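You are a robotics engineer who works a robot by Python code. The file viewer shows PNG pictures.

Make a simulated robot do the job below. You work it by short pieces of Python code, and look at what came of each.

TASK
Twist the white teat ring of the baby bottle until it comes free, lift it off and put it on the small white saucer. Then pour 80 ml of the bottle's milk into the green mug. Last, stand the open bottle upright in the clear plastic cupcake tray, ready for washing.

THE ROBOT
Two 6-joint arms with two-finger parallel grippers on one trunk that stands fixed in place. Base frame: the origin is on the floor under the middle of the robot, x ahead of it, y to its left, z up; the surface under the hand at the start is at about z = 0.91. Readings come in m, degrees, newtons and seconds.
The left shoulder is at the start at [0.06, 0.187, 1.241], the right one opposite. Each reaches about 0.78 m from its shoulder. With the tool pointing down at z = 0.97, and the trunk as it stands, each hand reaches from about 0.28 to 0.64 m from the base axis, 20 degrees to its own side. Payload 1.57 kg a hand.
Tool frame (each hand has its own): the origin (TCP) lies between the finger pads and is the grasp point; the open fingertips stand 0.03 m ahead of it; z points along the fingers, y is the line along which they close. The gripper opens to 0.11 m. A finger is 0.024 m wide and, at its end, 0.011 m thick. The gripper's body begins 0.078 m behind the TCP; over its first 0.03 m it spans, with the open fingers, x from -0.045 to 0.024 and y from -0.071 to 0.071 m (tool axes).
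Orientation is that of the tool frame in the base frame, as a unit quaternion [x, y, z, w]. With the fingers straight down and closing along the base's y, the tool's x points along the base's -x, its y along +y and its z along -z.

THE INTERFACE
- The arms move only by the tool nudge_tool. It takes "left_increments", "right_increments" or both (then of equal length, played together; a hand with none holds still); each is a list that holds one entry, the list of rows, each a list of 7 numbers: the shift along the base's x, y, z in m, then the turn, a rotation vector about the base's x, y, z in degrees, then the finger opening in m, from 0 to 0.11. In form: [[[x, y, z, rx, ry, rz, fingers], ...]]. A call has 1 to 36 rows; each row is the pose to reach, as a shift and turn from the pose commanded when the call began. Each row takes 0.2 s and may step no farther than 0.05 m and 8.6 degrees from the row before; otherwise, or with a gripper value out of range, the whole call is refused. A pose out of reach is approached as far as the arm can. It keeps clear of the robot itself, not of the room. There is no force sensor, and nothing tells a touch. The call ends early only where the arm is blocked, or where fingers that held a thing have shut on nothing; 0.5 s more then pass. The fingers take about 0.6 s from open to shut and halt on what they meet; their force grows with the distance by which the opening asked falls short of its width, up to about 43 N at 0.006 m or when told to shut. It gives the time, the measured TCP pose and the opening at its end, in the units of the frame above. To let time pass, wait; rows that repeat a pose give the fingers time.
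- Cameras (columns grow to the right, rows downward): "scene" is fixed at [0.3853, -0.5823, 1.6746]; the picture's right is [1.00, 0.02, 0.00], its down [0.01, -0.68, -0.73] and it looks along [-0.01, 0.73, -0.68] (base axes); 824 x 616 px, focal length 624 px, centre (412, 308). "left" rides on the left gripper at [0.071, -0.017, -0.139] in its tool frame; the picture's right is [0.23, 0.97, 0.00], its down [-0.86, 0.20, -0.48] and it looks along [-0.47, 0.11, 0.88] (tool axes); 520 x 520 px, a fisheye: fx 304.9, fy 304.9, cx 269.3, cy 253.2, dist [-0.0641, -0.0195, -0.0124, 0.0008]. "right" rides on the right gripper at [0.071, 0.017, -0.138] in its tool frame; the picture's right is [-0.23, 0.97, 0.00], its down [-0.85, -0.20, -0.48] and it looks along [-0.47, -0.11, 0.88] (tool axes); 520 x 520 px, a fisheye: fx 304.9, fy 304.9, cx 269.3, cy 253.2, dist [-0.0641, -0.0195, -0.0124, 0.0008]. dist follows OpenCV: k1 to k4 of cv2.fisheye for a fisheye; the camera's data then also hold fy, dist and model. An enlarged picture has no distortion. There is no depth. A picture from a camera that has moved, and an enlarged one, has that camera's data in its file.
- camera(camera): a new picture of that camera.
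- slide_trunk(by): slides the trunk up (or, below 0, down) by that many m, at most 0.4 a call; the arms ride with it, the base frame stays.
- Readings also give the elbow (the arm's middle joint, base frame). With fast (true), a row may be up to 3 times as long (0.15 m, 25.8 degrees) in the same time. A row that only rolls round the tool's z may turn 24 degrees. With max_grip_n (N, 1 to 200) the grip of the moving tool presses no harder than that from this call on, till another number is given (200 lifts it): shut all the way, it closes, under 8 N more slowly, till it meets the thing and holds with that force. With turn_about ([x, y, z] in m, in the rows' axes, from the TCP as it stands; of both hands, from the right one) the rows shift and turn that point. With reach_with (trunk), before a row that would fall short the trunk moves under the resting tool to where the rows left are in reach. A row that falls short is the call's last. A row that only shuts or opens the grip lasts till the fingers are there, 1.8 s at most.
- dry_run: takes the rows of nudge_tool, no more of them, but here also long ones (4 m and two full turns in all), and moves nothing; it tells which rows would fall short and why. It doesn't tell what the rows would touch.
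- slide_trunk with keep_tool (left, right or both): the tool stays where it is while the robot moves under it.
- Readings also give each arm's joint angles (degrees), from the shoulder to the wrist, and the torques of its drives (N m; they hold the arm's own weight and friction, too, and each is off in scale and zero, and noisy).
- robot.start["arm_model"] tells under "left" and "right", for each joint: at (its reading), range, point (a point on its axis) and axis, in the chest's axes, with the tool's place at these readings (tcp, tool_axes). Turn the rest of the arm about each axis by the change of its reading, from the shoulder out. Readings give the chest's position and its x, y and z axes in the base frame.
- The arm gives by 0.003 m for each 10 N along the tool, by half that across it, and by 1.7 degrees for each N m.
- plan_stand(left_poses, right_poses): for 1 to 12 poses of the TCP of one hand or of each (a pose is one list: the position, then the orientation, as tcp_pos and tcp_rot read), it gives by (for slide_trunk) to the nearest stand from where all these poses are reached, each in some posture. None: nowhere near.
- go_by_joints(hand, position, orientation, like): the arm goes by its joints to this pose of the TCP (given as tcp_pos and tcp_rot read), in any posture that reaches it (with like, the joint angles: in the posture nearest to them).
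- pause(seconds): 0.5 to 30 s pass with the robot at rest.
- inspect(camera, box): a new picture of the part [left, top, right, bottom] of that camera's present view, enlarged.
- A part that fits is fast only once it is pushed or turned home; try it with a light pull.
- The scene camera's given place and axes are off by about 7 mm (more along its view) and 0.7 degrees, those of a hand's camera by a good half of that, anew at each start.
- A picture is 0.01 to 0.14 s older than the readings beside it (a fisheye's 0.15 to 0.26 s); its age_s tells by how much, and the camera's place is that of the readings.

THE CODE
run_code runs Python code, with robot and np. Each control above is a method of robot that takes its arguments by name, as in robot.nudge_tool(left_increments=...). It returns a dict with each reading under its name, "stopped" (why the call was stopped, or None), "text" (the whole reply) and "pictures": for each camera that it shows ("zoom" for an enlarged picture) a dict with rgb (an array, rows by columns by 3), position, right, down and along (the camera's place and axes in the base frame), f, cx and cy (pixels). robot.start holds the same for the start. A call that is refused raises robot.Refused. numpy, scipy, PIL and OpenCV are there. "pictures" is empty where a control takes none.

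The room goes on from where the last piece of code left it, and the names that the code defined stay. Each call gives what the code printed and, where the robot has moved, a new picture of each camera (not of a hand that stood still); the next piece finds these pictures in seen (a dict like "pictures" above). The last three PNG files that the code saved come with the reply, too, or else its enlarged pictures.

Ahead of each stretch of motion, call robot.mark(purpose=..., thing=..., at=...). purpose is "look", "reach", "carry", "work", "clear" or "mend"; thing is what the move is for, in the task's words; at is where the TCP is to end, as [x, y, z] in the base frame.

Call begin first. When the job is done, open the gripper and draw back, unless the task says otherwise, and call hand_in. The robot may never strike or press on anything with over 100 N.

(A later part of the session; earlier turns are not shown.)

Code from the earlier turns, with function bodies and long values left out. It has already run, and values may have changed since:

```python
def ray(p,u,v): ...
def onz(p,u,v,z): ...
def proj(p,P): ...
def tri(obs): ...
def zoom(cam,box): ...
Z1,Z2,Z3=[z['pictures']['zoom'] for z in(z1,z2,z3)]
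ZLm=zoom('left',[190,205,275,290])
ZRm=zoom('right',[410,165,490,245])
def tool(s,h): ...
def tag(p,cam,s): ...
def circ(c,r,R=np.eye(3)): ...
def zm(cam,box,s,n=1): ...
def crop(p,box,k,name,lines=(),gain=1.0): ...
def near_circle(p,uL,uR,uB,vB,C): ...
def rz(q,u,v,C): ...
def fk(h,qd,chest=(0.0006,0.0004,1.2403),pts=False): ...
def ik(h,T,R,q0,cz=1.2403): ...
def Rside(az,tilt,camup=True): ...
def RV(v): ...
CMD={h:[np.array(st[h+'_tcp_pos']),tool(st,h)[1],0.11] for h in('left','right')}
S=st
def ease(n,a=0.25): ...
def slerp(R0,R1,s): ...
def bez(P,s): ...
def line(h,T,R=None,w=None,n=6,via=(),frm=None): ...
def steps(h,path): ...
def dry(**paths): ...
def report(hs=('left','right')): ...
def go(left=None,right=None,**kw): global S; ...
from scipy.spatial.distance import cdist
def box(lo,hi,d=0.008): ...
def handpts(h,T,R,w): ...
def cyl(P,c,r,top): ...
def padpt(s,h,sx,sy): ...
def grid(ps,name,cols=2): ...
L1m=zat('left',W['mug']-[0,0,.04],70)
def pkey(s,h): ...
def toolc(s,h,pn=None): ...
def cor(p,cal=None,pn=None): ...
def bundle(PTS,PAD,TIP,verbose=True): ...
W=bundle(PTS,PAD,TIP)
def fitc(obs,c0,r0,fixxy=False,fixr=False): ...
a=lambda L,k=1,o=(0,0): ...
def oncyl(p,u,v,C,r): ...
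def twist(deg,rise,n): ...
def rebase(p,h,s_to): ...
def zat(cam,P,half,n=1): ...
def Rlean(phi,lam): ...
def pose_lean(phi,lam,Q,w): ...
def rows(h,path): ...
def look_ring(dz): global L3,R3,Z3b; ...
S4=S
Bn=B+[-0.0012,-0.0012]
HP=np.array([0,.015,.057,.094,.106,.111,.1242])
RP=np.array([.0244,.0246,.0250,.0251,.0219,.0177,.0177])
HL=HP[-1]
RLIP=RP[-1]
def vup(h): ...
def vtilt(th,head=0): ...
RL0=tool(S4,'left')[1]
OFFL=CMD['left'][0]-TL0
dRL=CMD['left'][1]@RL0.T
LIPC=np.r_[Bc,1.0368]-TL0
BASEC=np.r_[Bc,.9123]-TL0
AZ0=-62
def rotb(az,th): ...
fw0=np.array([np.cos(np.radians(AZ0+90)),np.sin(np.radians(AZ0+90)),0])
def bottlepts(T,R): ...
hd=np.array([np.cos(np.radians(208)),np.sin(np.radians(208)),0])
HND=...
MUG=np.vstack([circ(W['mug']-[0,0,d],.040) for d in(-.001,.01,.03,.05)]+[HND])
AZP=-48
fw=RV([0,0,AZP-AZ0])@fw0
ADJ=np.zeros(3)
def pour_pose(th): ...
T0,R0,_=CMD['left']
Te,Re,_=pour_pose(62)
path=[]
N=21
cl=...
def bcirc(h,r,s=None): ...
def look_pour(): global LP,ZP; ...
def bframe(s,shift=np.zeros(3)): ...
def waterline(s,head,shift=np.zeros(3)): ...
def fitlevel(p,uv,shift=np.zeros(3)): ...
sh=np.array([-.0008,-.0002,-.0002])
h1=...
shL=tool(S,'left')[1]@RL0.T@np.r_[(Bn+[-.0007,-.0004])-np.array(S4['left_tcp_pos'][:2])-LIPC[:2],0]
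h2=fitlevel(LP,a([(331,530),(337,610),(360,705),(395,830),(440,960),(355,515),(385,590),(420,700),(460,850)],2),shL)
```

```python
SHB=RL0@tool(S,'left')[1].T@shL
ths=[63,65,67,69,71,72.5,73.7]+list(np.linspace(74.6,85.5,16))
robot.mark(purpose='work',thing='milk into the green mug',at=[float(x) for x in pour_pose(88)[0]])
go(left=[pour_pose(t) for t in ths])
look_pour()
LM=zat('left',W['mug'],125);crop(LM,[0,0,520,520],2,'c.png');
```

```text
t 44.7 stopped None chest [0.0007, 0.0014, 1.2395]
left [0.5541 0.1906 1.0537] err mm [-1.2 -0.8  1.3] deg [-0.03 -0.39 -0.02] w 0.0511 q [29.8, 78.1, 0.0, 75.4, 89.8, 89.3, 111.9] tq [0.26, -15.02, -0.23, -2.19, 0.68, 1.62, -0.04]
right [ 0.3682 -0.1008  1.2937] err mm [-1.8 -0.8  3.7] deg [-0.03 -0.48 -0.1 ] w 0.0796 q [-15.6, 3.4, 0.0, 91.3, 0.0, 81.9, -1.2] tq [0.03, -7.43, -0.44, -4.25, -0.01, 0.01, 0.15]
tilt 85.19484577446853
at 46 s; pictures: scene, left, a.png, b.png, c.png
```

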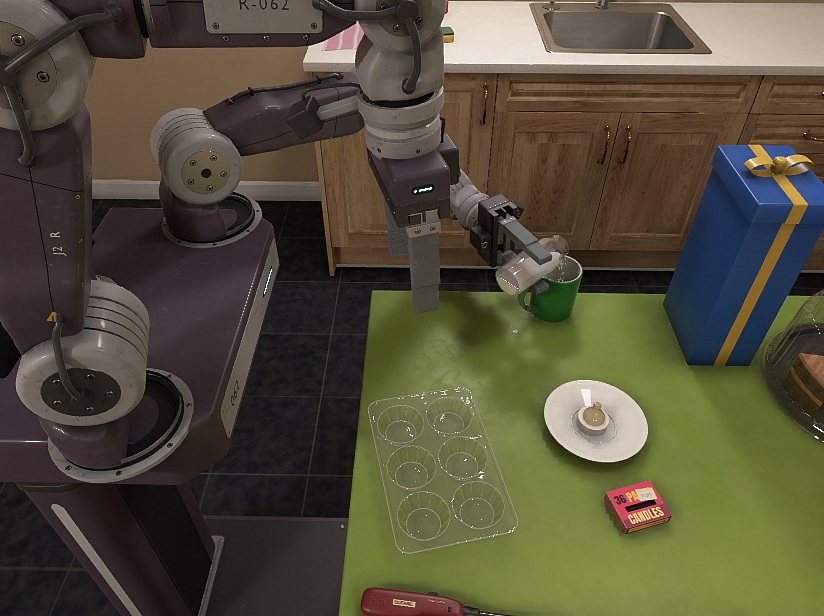

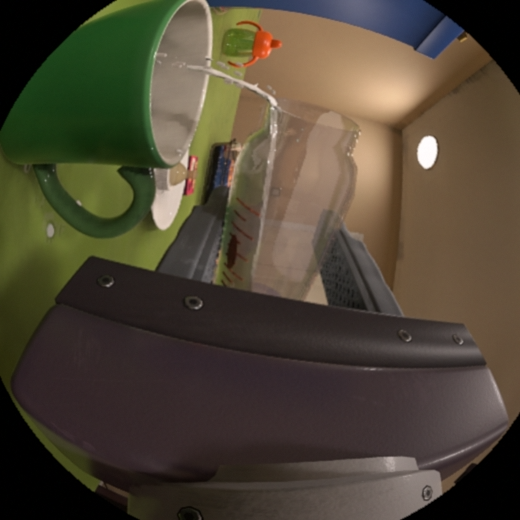

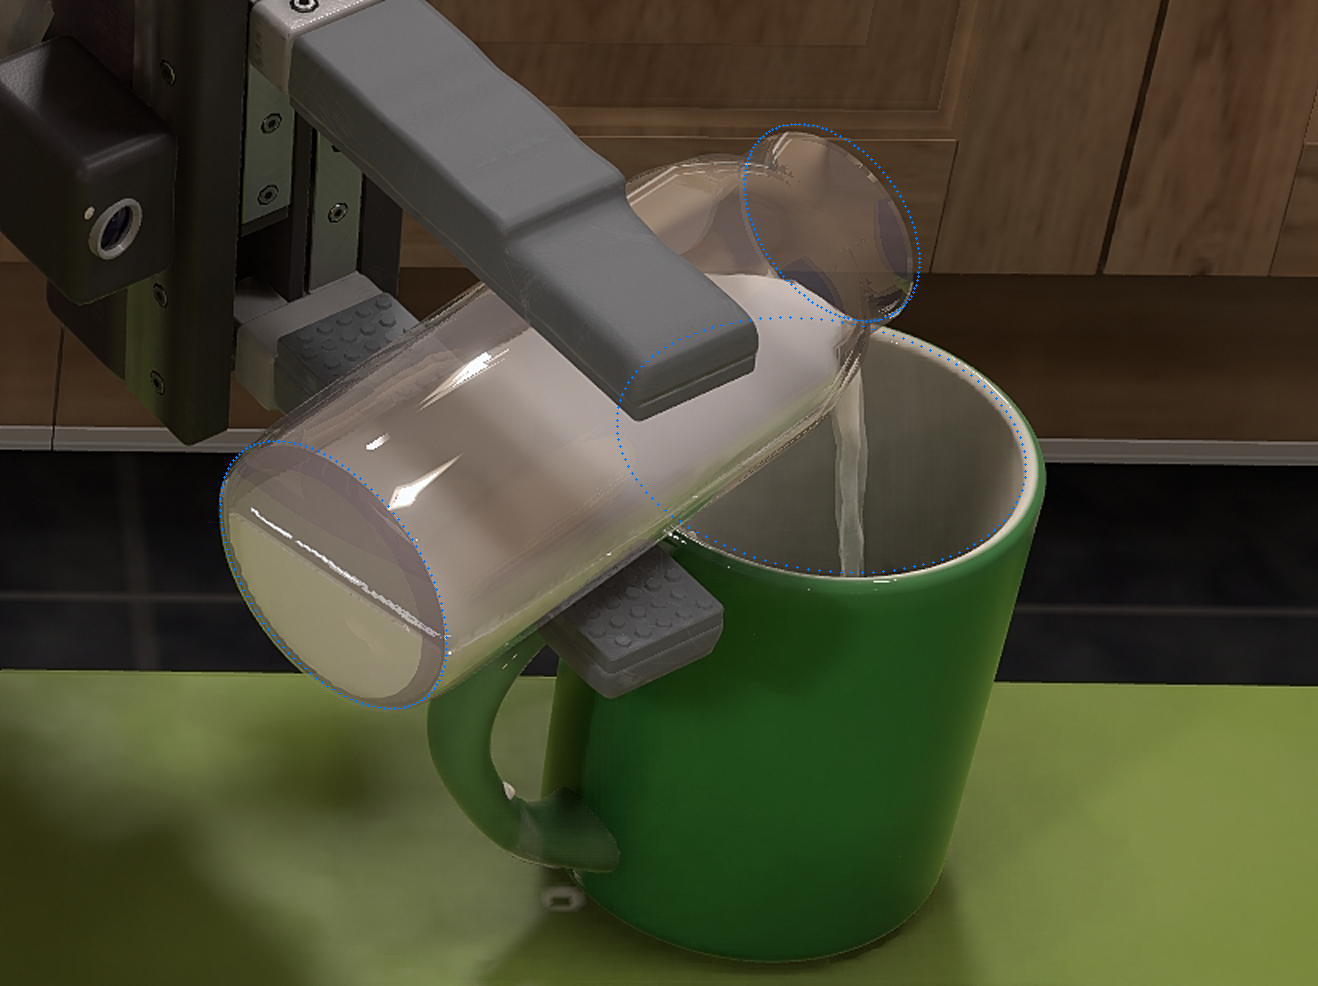

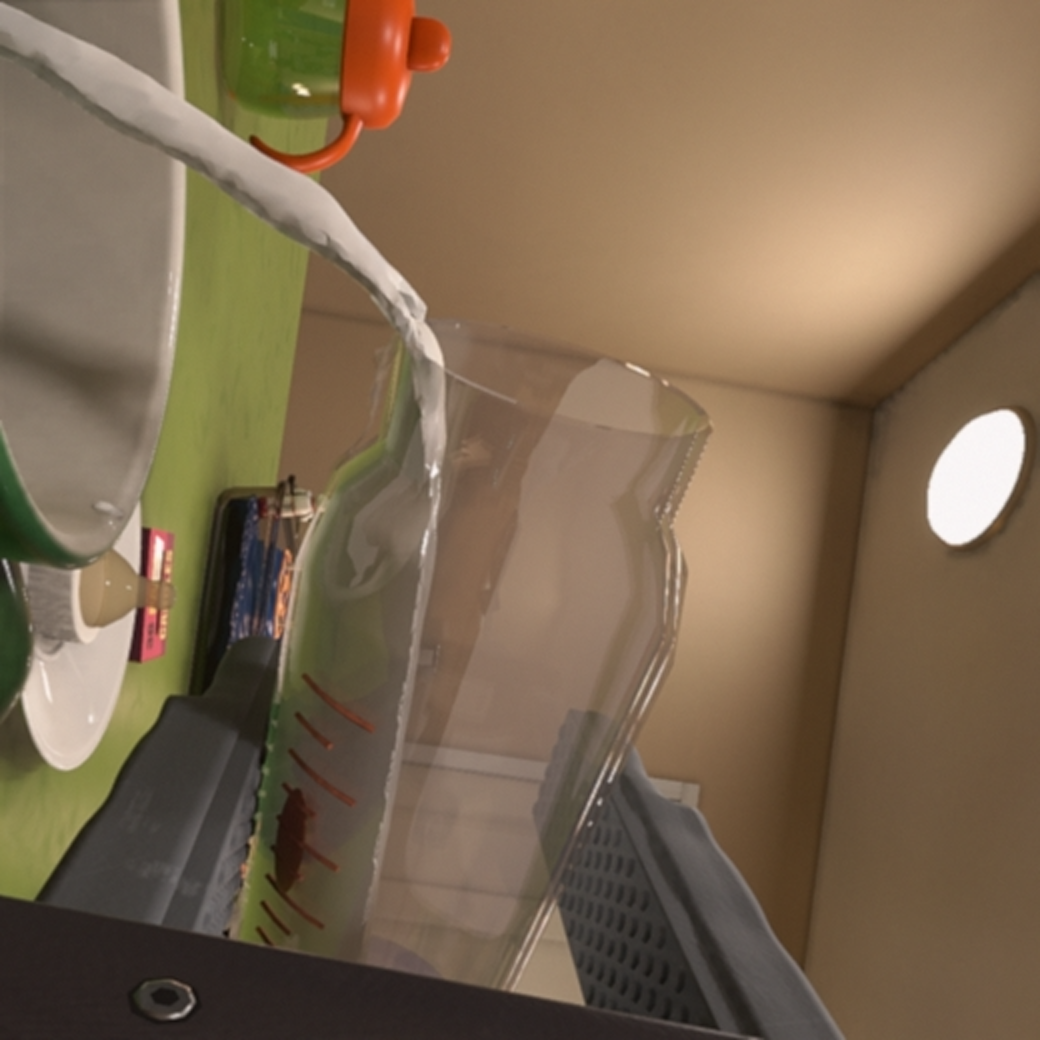

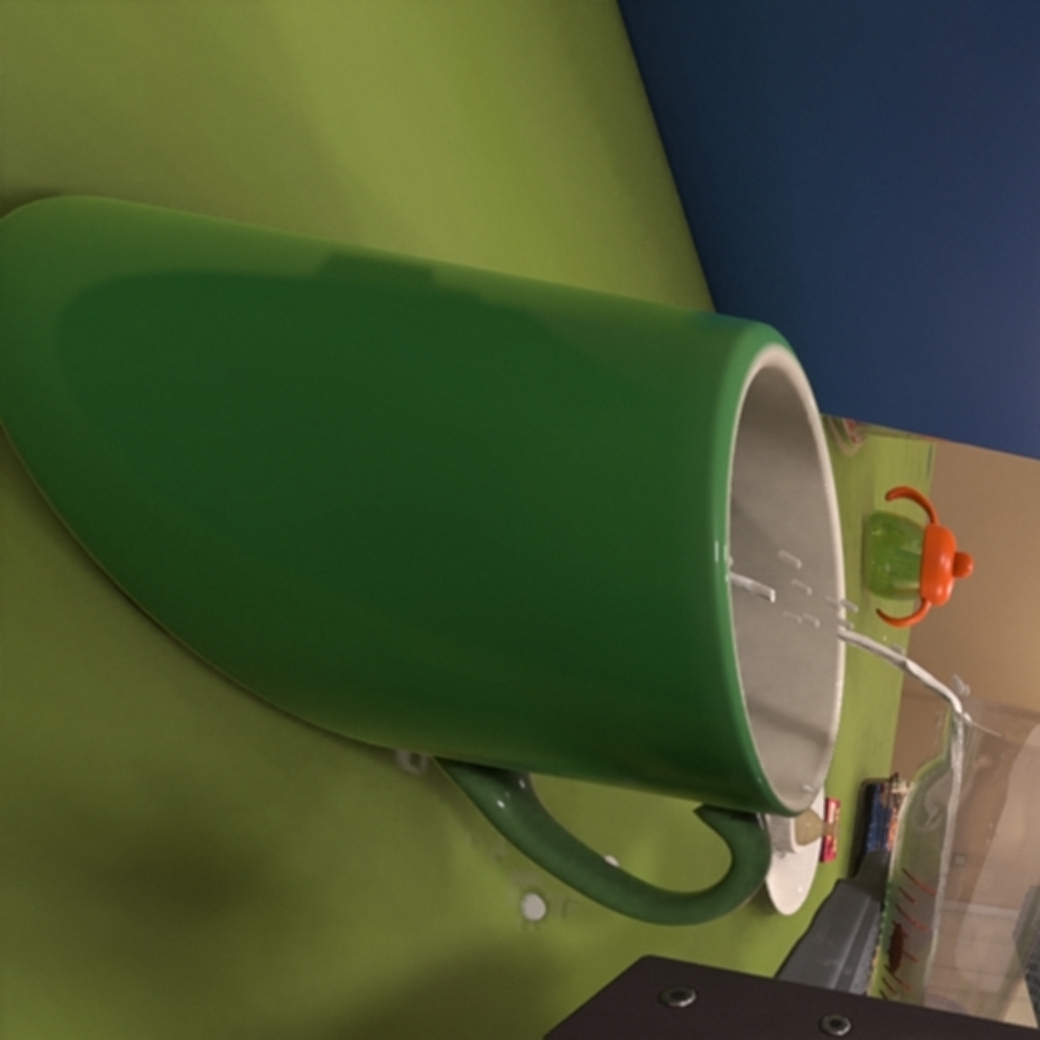

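```python
LP1,ZP1,LM1=LP,ZP,LM;seen1=dict(seen)
uv=a([(432,500),(422,590),(410,690),(395,770),(380,850),(365,940)],2);qL=cor(LP1);shL=tool(S,'left')[1]@RL0.T@SHB
def nearerr(h):
    L=waterline(S,h,shL)[0][::6];n=len(L)//2;A_,B_=L[:n],L[n:]
    L=A_ if np.linalg.norm(A_.mean(0)-qL['position'])<np.linalg.norm(B_.mean(0)-qL['position']) else B_
    return (cdist(uv,proj(qL,L)).min(1)**2).mean()
hobs=min(np.arange(.005,.009,.0002),key=nearerr)
def sim(V,ts,th,k,hc=.001,dt=.05,n=2):
    h=.003
    for t in np.arange(ts[0],ts[-1]-1e-6,dt):
        A_=np.interp(t+dt/2,ts,th);h+=(V-vtilt(A_,h))/5200
        V-=k*(max(h-hc,0)*1000)**n*dt
    return V,h
lo,hi=.2,.9
for i in range(6):
    k=(lo*hi)**.5;V,h=sim(110,[0,3.0,3.3],[74.3,85.2,85.2],k)
    if h>hobs:lo=k
    else:hi=k
Vn,_=sim(V,[0,3],[85.2,85.2],k,dt=.1)
def seq(n): return [86.7,88.5,90.3,91.7]+list(np.linspace(92,92.5,n))+[85,77,69.5,64,62]
res=[]
for n in range(4,12):
    s_=np.r_[85.5,seq(n)[:-3]]-.3;res.append((sim(Vn,np.arange(len(s_))*.2,s_,k)[0],n))
    if res[-1][0]<29.5:break
Vf,n=min(res,key=lambda r:abs(r[0]-29.7))
robot.mark(purpose='work',thing='milk into the green mug',at=[float(x) for x in pour_pose(62)[0]])
go(left=[pour_pose(t) for t in seq(n)])
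print(hobs,k,Vn,res,n)
look_pour()
LM=zat('left',W['mug']-[.02,.02,.04],125);crop(LM,[0,0,520,520],2,'c.png');
```

```text
t 49.3 stopped None chest [0.0005, 0.0014, 1.2395]
left [0.5539 0.1883 1.0523] err mm [-0.3 -2.1  1.4] deg [0.03 0.16 0.1 ] w 0.0511 q [29.4, 73.5, 0.0, 81.1, 89.3, 84.1, 88.0] tq [-0.42, -15.13, -0.31, -2.29, 0.7, 1.36, -0.06]
right [ 0.3681 -0.1009  1.2937] err mm [-1.9 -0.9  3.7] deg [-0.03 -0.48 -0.1 ] w 0.0796 q [-15.6, 3.4, 0.0, 91.3, 0.0, 81.9, -1.2] tq [0.08, -7.4, -0.42, -4.26, 0.01, 0.01, 0.14]
0.005 0.87909551408946 55.0252163611661 [(25.828075063585214, 4)] 4
tilt 62.05606328199037
at 50 s; pictures: scene, left, a.png, b.png, c.png
```

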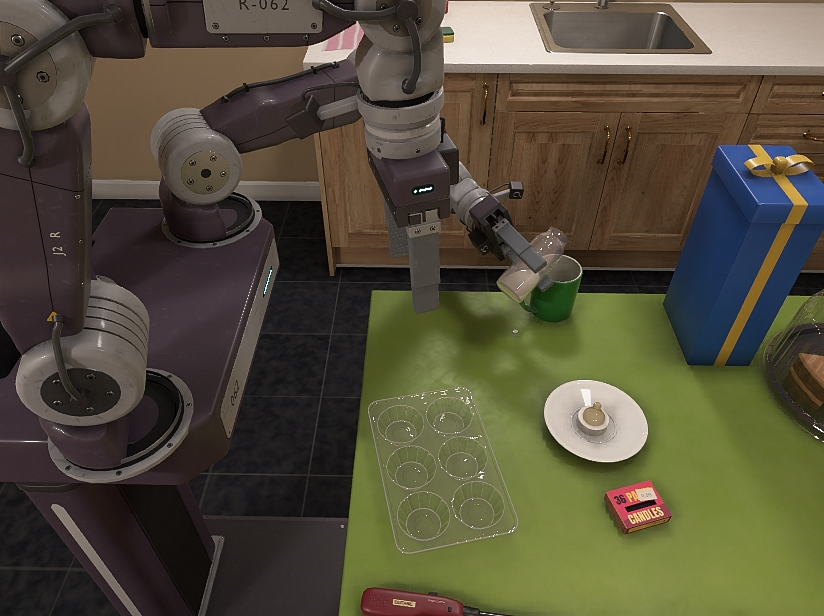

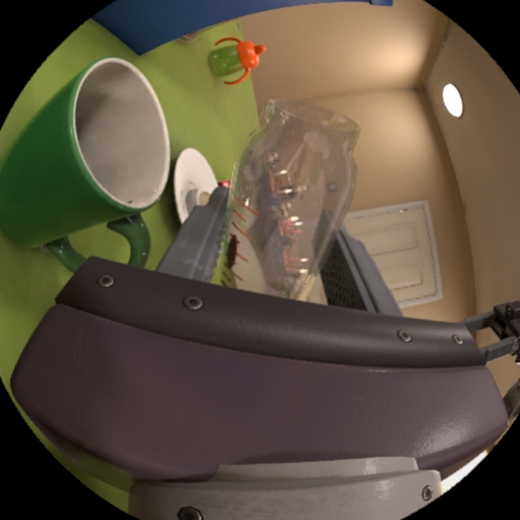

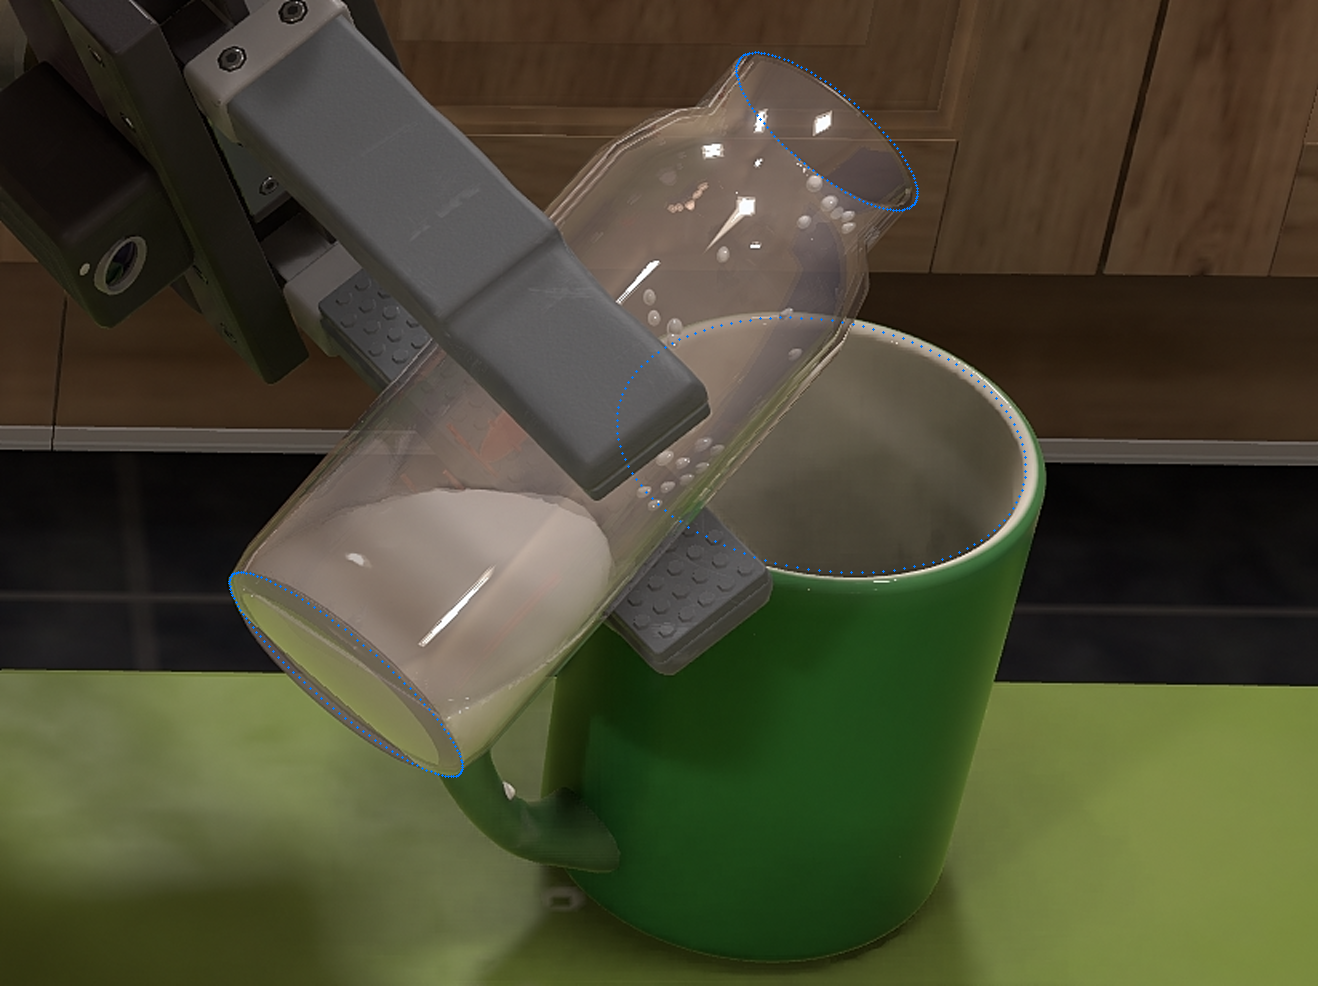

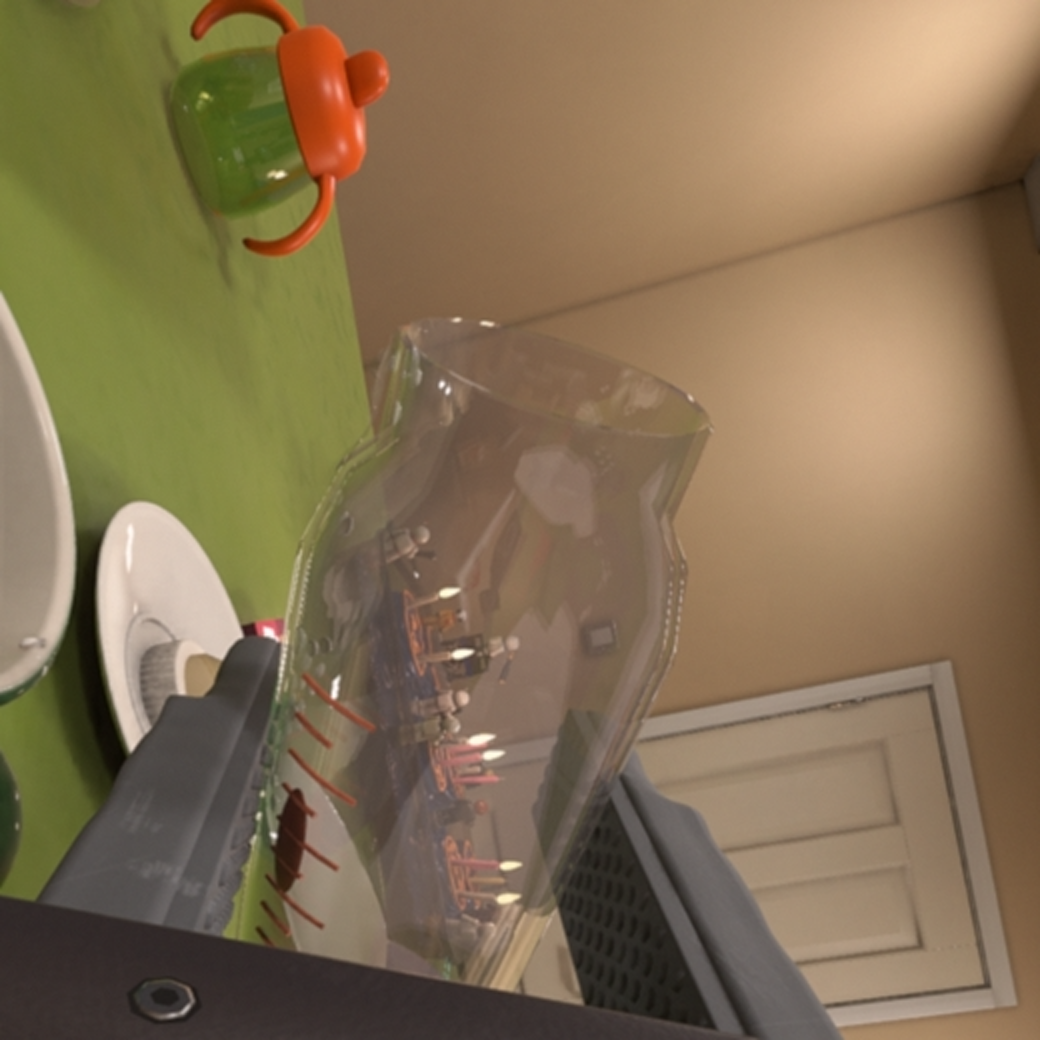

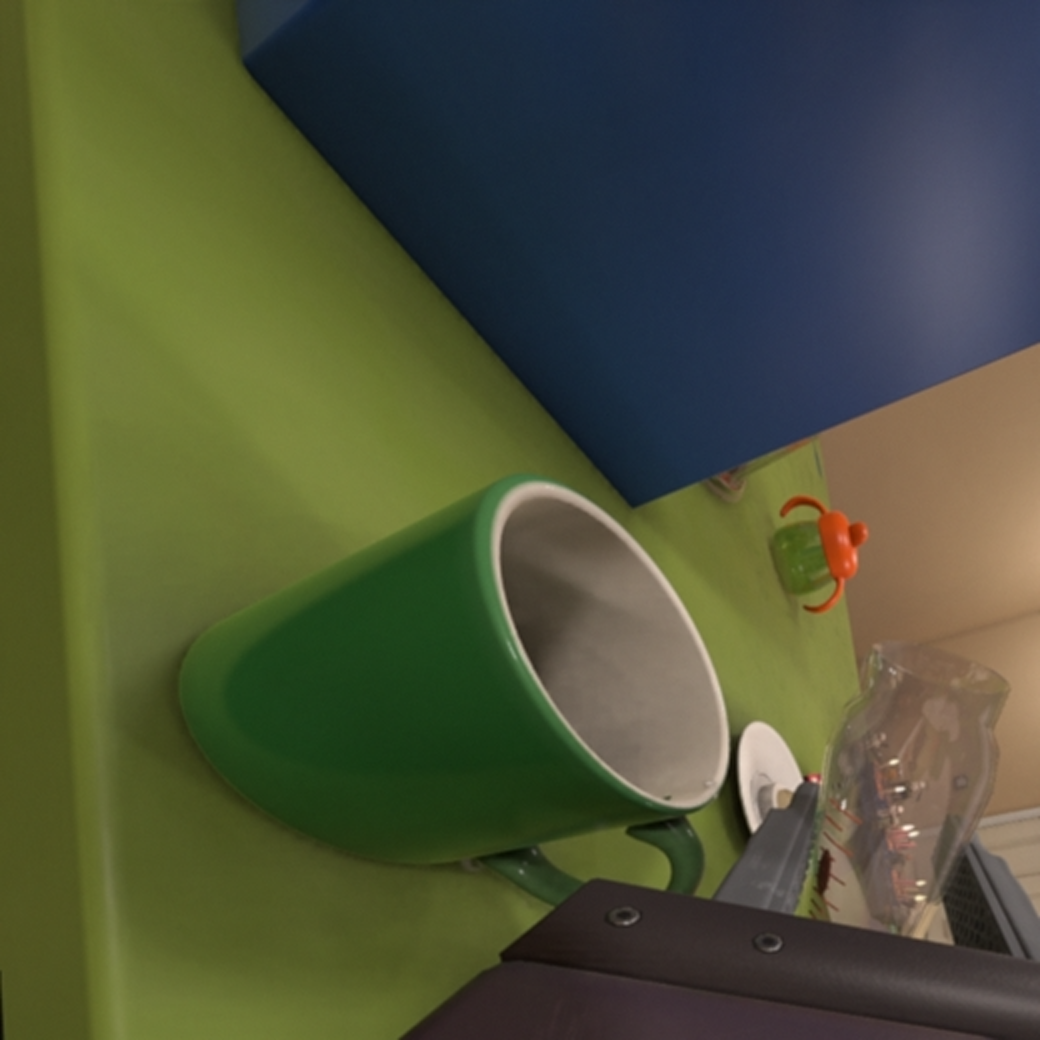

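```python
import time
time.sleep(1.5)
look_pour()
def fitlevel(p,uv,shift=np.zeros(3),rng=(-.055,-.025)):
    best=[]
    for head in np.arange(*rng,.0001):
        L,th=waterline(p['s'],head,shift)
        if len(L)<10:continue
        best.append((np.sqrt((cdist(uv,proj(cor(p),L)).min(1)**2).mean()),head))
    e,head=min(best);print('tilt %.2f head %.1f mm  rms %.1f px  V %.1f'%(th,head*1000,e,vtilt(th,head)));return head
from scipy.optimize import brentq
shL=tool(S,'left')[1]@RL0.T@SHB
hh=[brentq(lambda h:vtilt(62.05,h)-v,-.06,0) for v in(20,30,40)]
crop(ZP,[120,200,480,500],3.5,'a.png',[waterline(S,h)[0][::12] for h in hh]);crop(LP,[80,320,280,520],5,'b.png',[waterline(S,h,shL)[0][::12] for h in hh]);
```

```text
tilt 62.05606328199037
at 50 s; pictures: a.png, b.png
```

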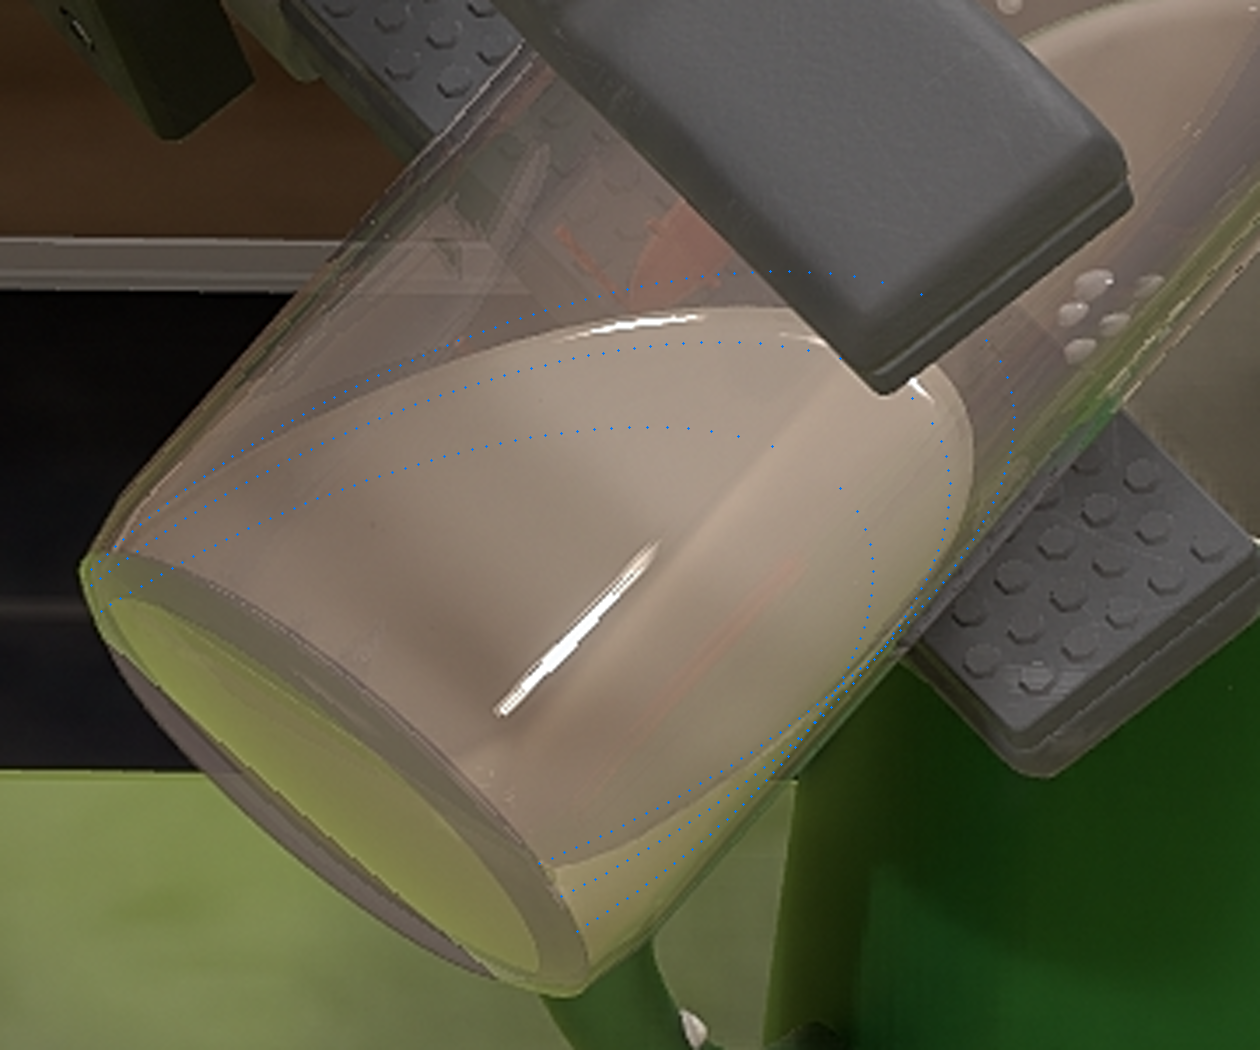

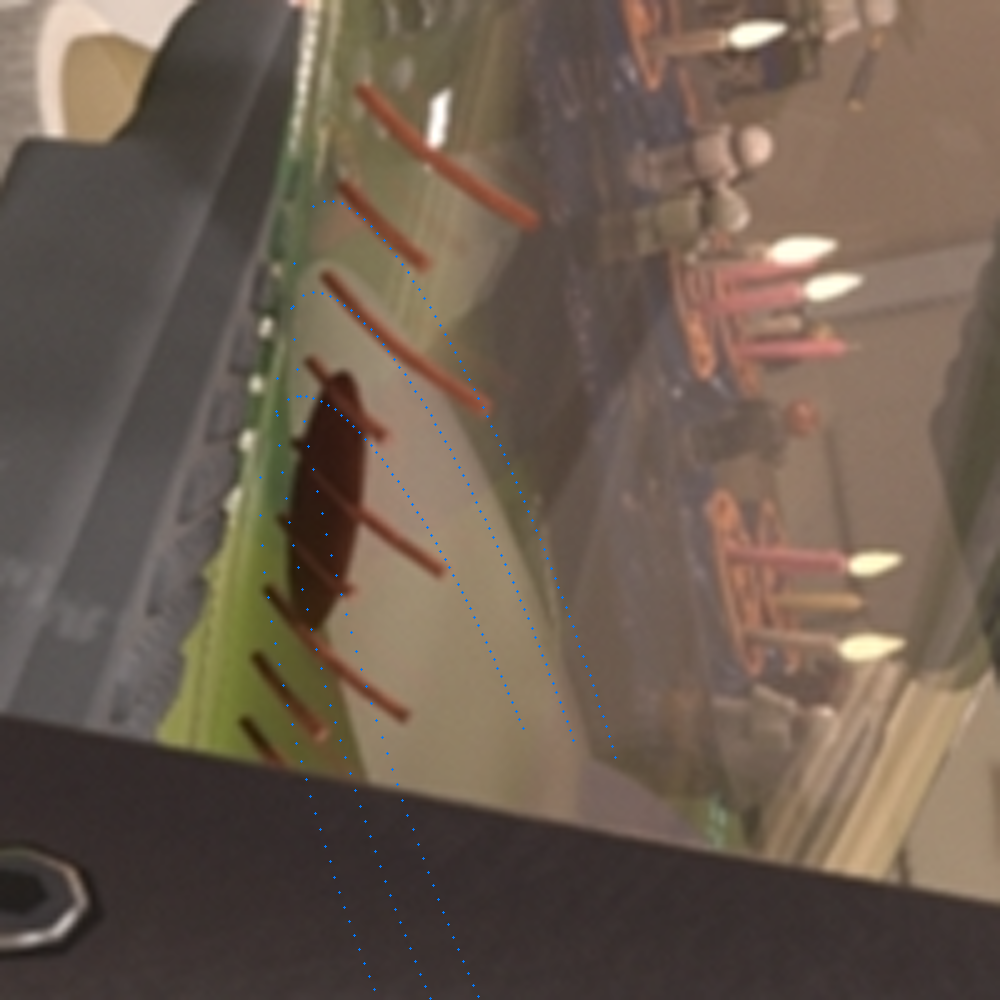

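```python
h3=fitlevel(ZP,a([(200,485),(300,418),(400,372),(500,340),(600,316),(700,306),(780,310),(950,388),(972,450),(962,530),(925,600),(780,752),(700,803),(620,845),(560,868)],3.5,(120,200)),np.array([-.0001,0,0]))
h4=fitlevel(LP,a([(315,264),(345,278),(440,392),(480,465),(520,548),(550,630),(365,778),(345,720),(293,310)],5,(80,320)),shL)
crop(ZP,[120,200,480,500],3.5,'a.png',[waterline(S,h3)[0][::12],bcirc(0,.025)])
Zd=zat('scene',np.array([.56,.2,.92]),52,2);crop(Zd,[200,120,620,460],3,'b.png');
```

```text
tilt 62.06 head -36.0 mm  rms 2.1 px  V 34.8
tilt 62.06 head -36.6 mm  rms 0.9 px  V 33.1
at 50 s; pictures: a.png, b.png
```

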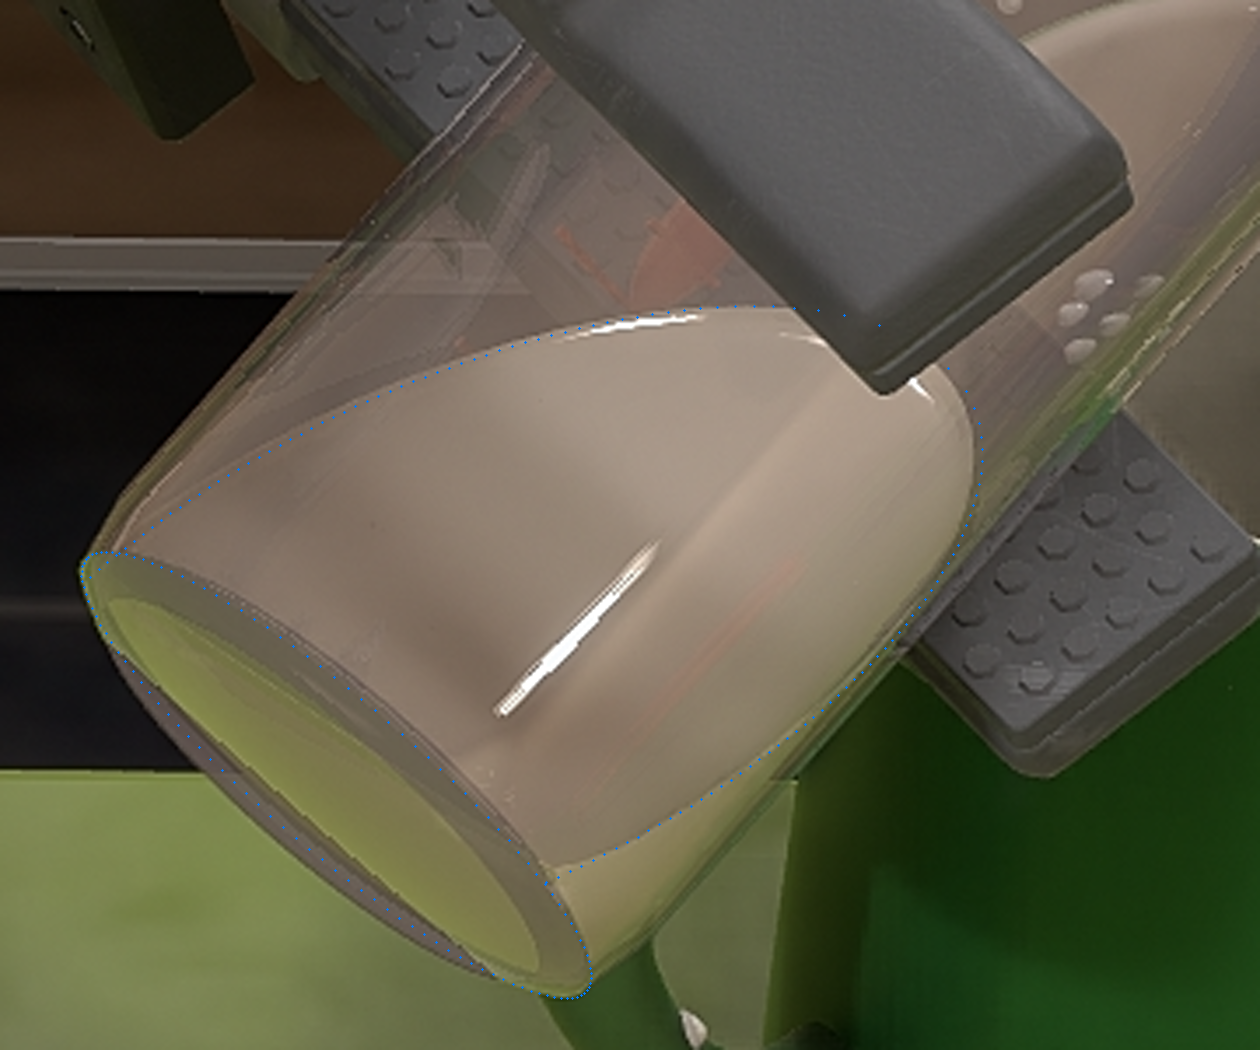

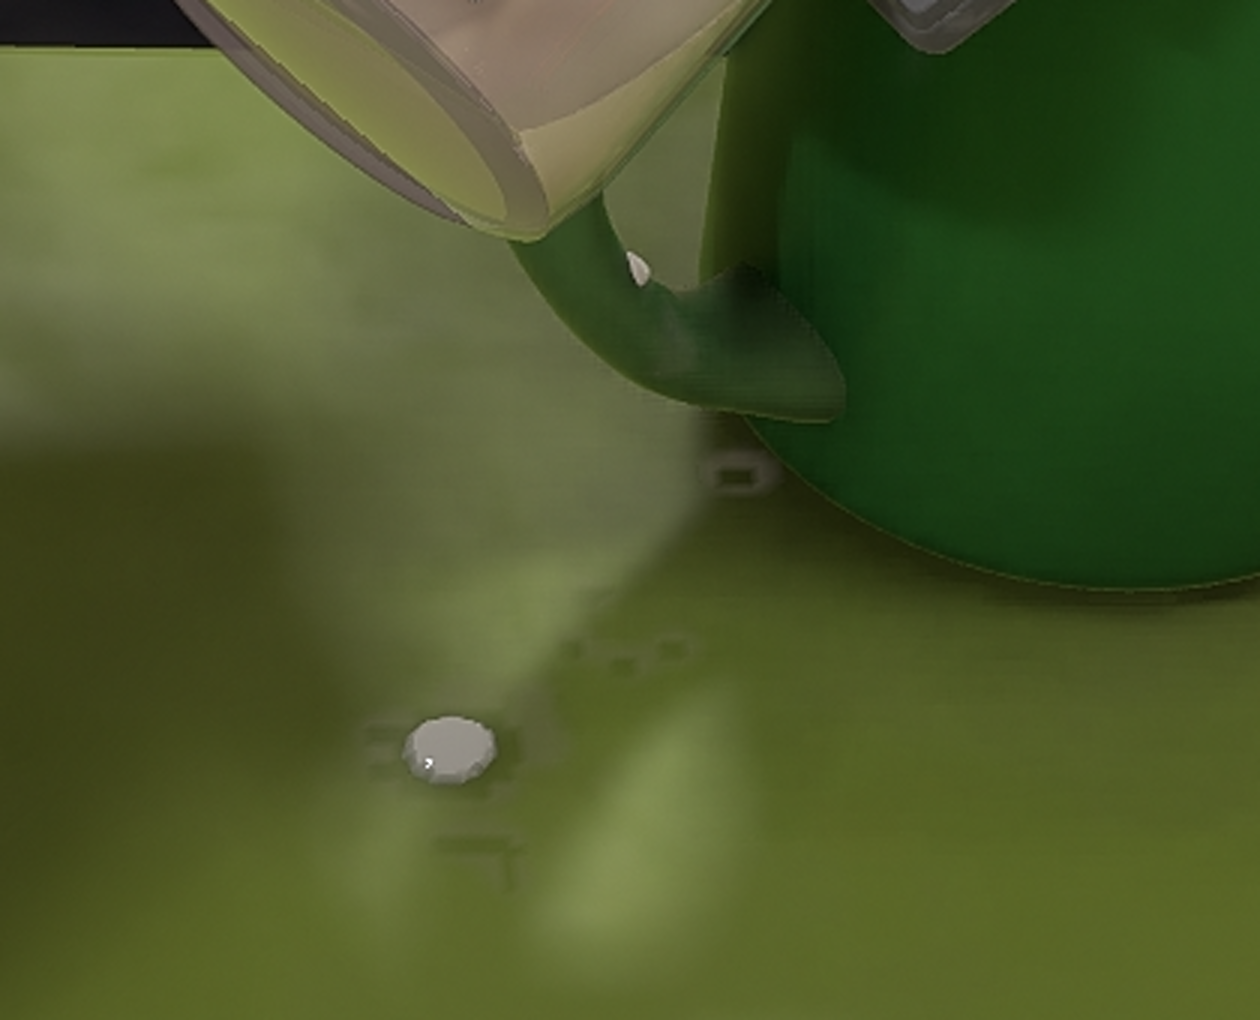

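```python
CUP=np.array([0.4213,-0.0180]);AZT=-70
def stand_pose(zbase,adj=np.zeros(3),w=0.0):
    Rb=rotb(AZT,0);return (np.r_[CUP,zbase]-Rb@BASEC+OFFL+adj,dRL@Rb@RL0,w)
T0=CMD['left'][0];Te=stand_pose(0.941)[0]
path=[];N=19
for i,s in enumerate(ease(N,0.3)):
    t=(i+1)/N;x=np.clip(t/0.75,0,1);th=62*(1-(3*x*x-2*x**3))
    path.append((bez([T0,T0-0.05*fw+[0,0,0.015],Te+[0,0.01,0.07],Te],s),dRL@rotb(AZP+(AZT-AZP)*s,th)@RL0,0.0))
cl=[(cdist(handpts('left',p[0]-OFFL,p[1],.052),MUG).min(),cdist(bottlepts(p[0]-OFFL,p[1]),MUG).min(),bottlepts(p[0]-OFFL,p[1])[:,2].min()) for p in path]
print(np.array(cl).round(3).T);assert np.min(cl)>0.008
r=robot.dry_run(left_increments=rows('left',path+[stand_pose(.914)]))['text'];print(r,steps('left',path));assert 'every row' in r
robot.mark(purpose='carry',thing='open baby bottle',at=[float(x) for x in stand_pose(.917)[0]])
go(left=path)
def look_tray():
    global ZT,RT
    T,R=tool(S,'left');print('axis',np.degrees(R@RL0.T@[0,0,1])[:2],'base',bcirc(0,0)[0])
    ZT=zat('scene',np.r_[CUP,.975],56,2);RT=zat('right',np.r_[CUP,.96],44,2)
    crop(ZT,[270,320,560,610],4,'a.png',[bcirc(0,.025)[::2],circ(np.r_[CUP,.9143],.0232)[::2]])
    crop(RT,[0,0,520,520],2,'b.png');crop(ZT,[150,0,670,616],2,'c.png',[bcirc(.1245,.019)[::2]])
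look_tray()
```

```text
[[0.011 0.014 0.019 0.025 0.034 0.047 0.052 0.059 0.07  0.083 0.097 0.109 0.119 0.125 0.127 0.127 0.127 0.126 0.126]
 [0.03  0.033 0.038 0.045 0.055 0.069 0.087 0.106 0.125 0.144 0.162 0.179 0.195 0.208 0.217 0.221 0.224 0.224 0.225]
 [1.    1.    0.999 0.998 0.998 0.997 0.997 0.996 0.995 0.993 0.99  0.985 0.979 0.97  0.961 0.953 0.946 0.942 0.941]]
every row is in reach (np.float64(0.0248), np.float64(6.7))
t 54.9 stopped None chest [0.0018, 0.0003, 1.241]
left [ 0.4226 -0.0174  0.9986] err mm [ 0.4 -0.4 -0.1] deg [0.21 0.14 0.05] w 0.0511 q [3.6, 70.2, 0.0, 117.2, 107.8, 79.9, -7.2] tq [0.3, -12.98, -0.26, 0.21, -0.19, 1.47, -0.06]
right [ 0.3676 -0.1017  1.293 ] err mm [-2.4 -1.7  3. ] deg [-0.02 -0.48 -0.21] w 0.0796 q [-15.6, 3.5, 0.0, 91.2, 0.0, 81.9, -1.2] tq [0.07, -7.09, -0.39, -4.29, 0.0, 0.02, 0.15]
axis [ 0.0506 -0.1627] base [ 0.4226 -0.016   0.9413]
at 55 s; pictures: scene, left, a.png, b.png, c.png
```

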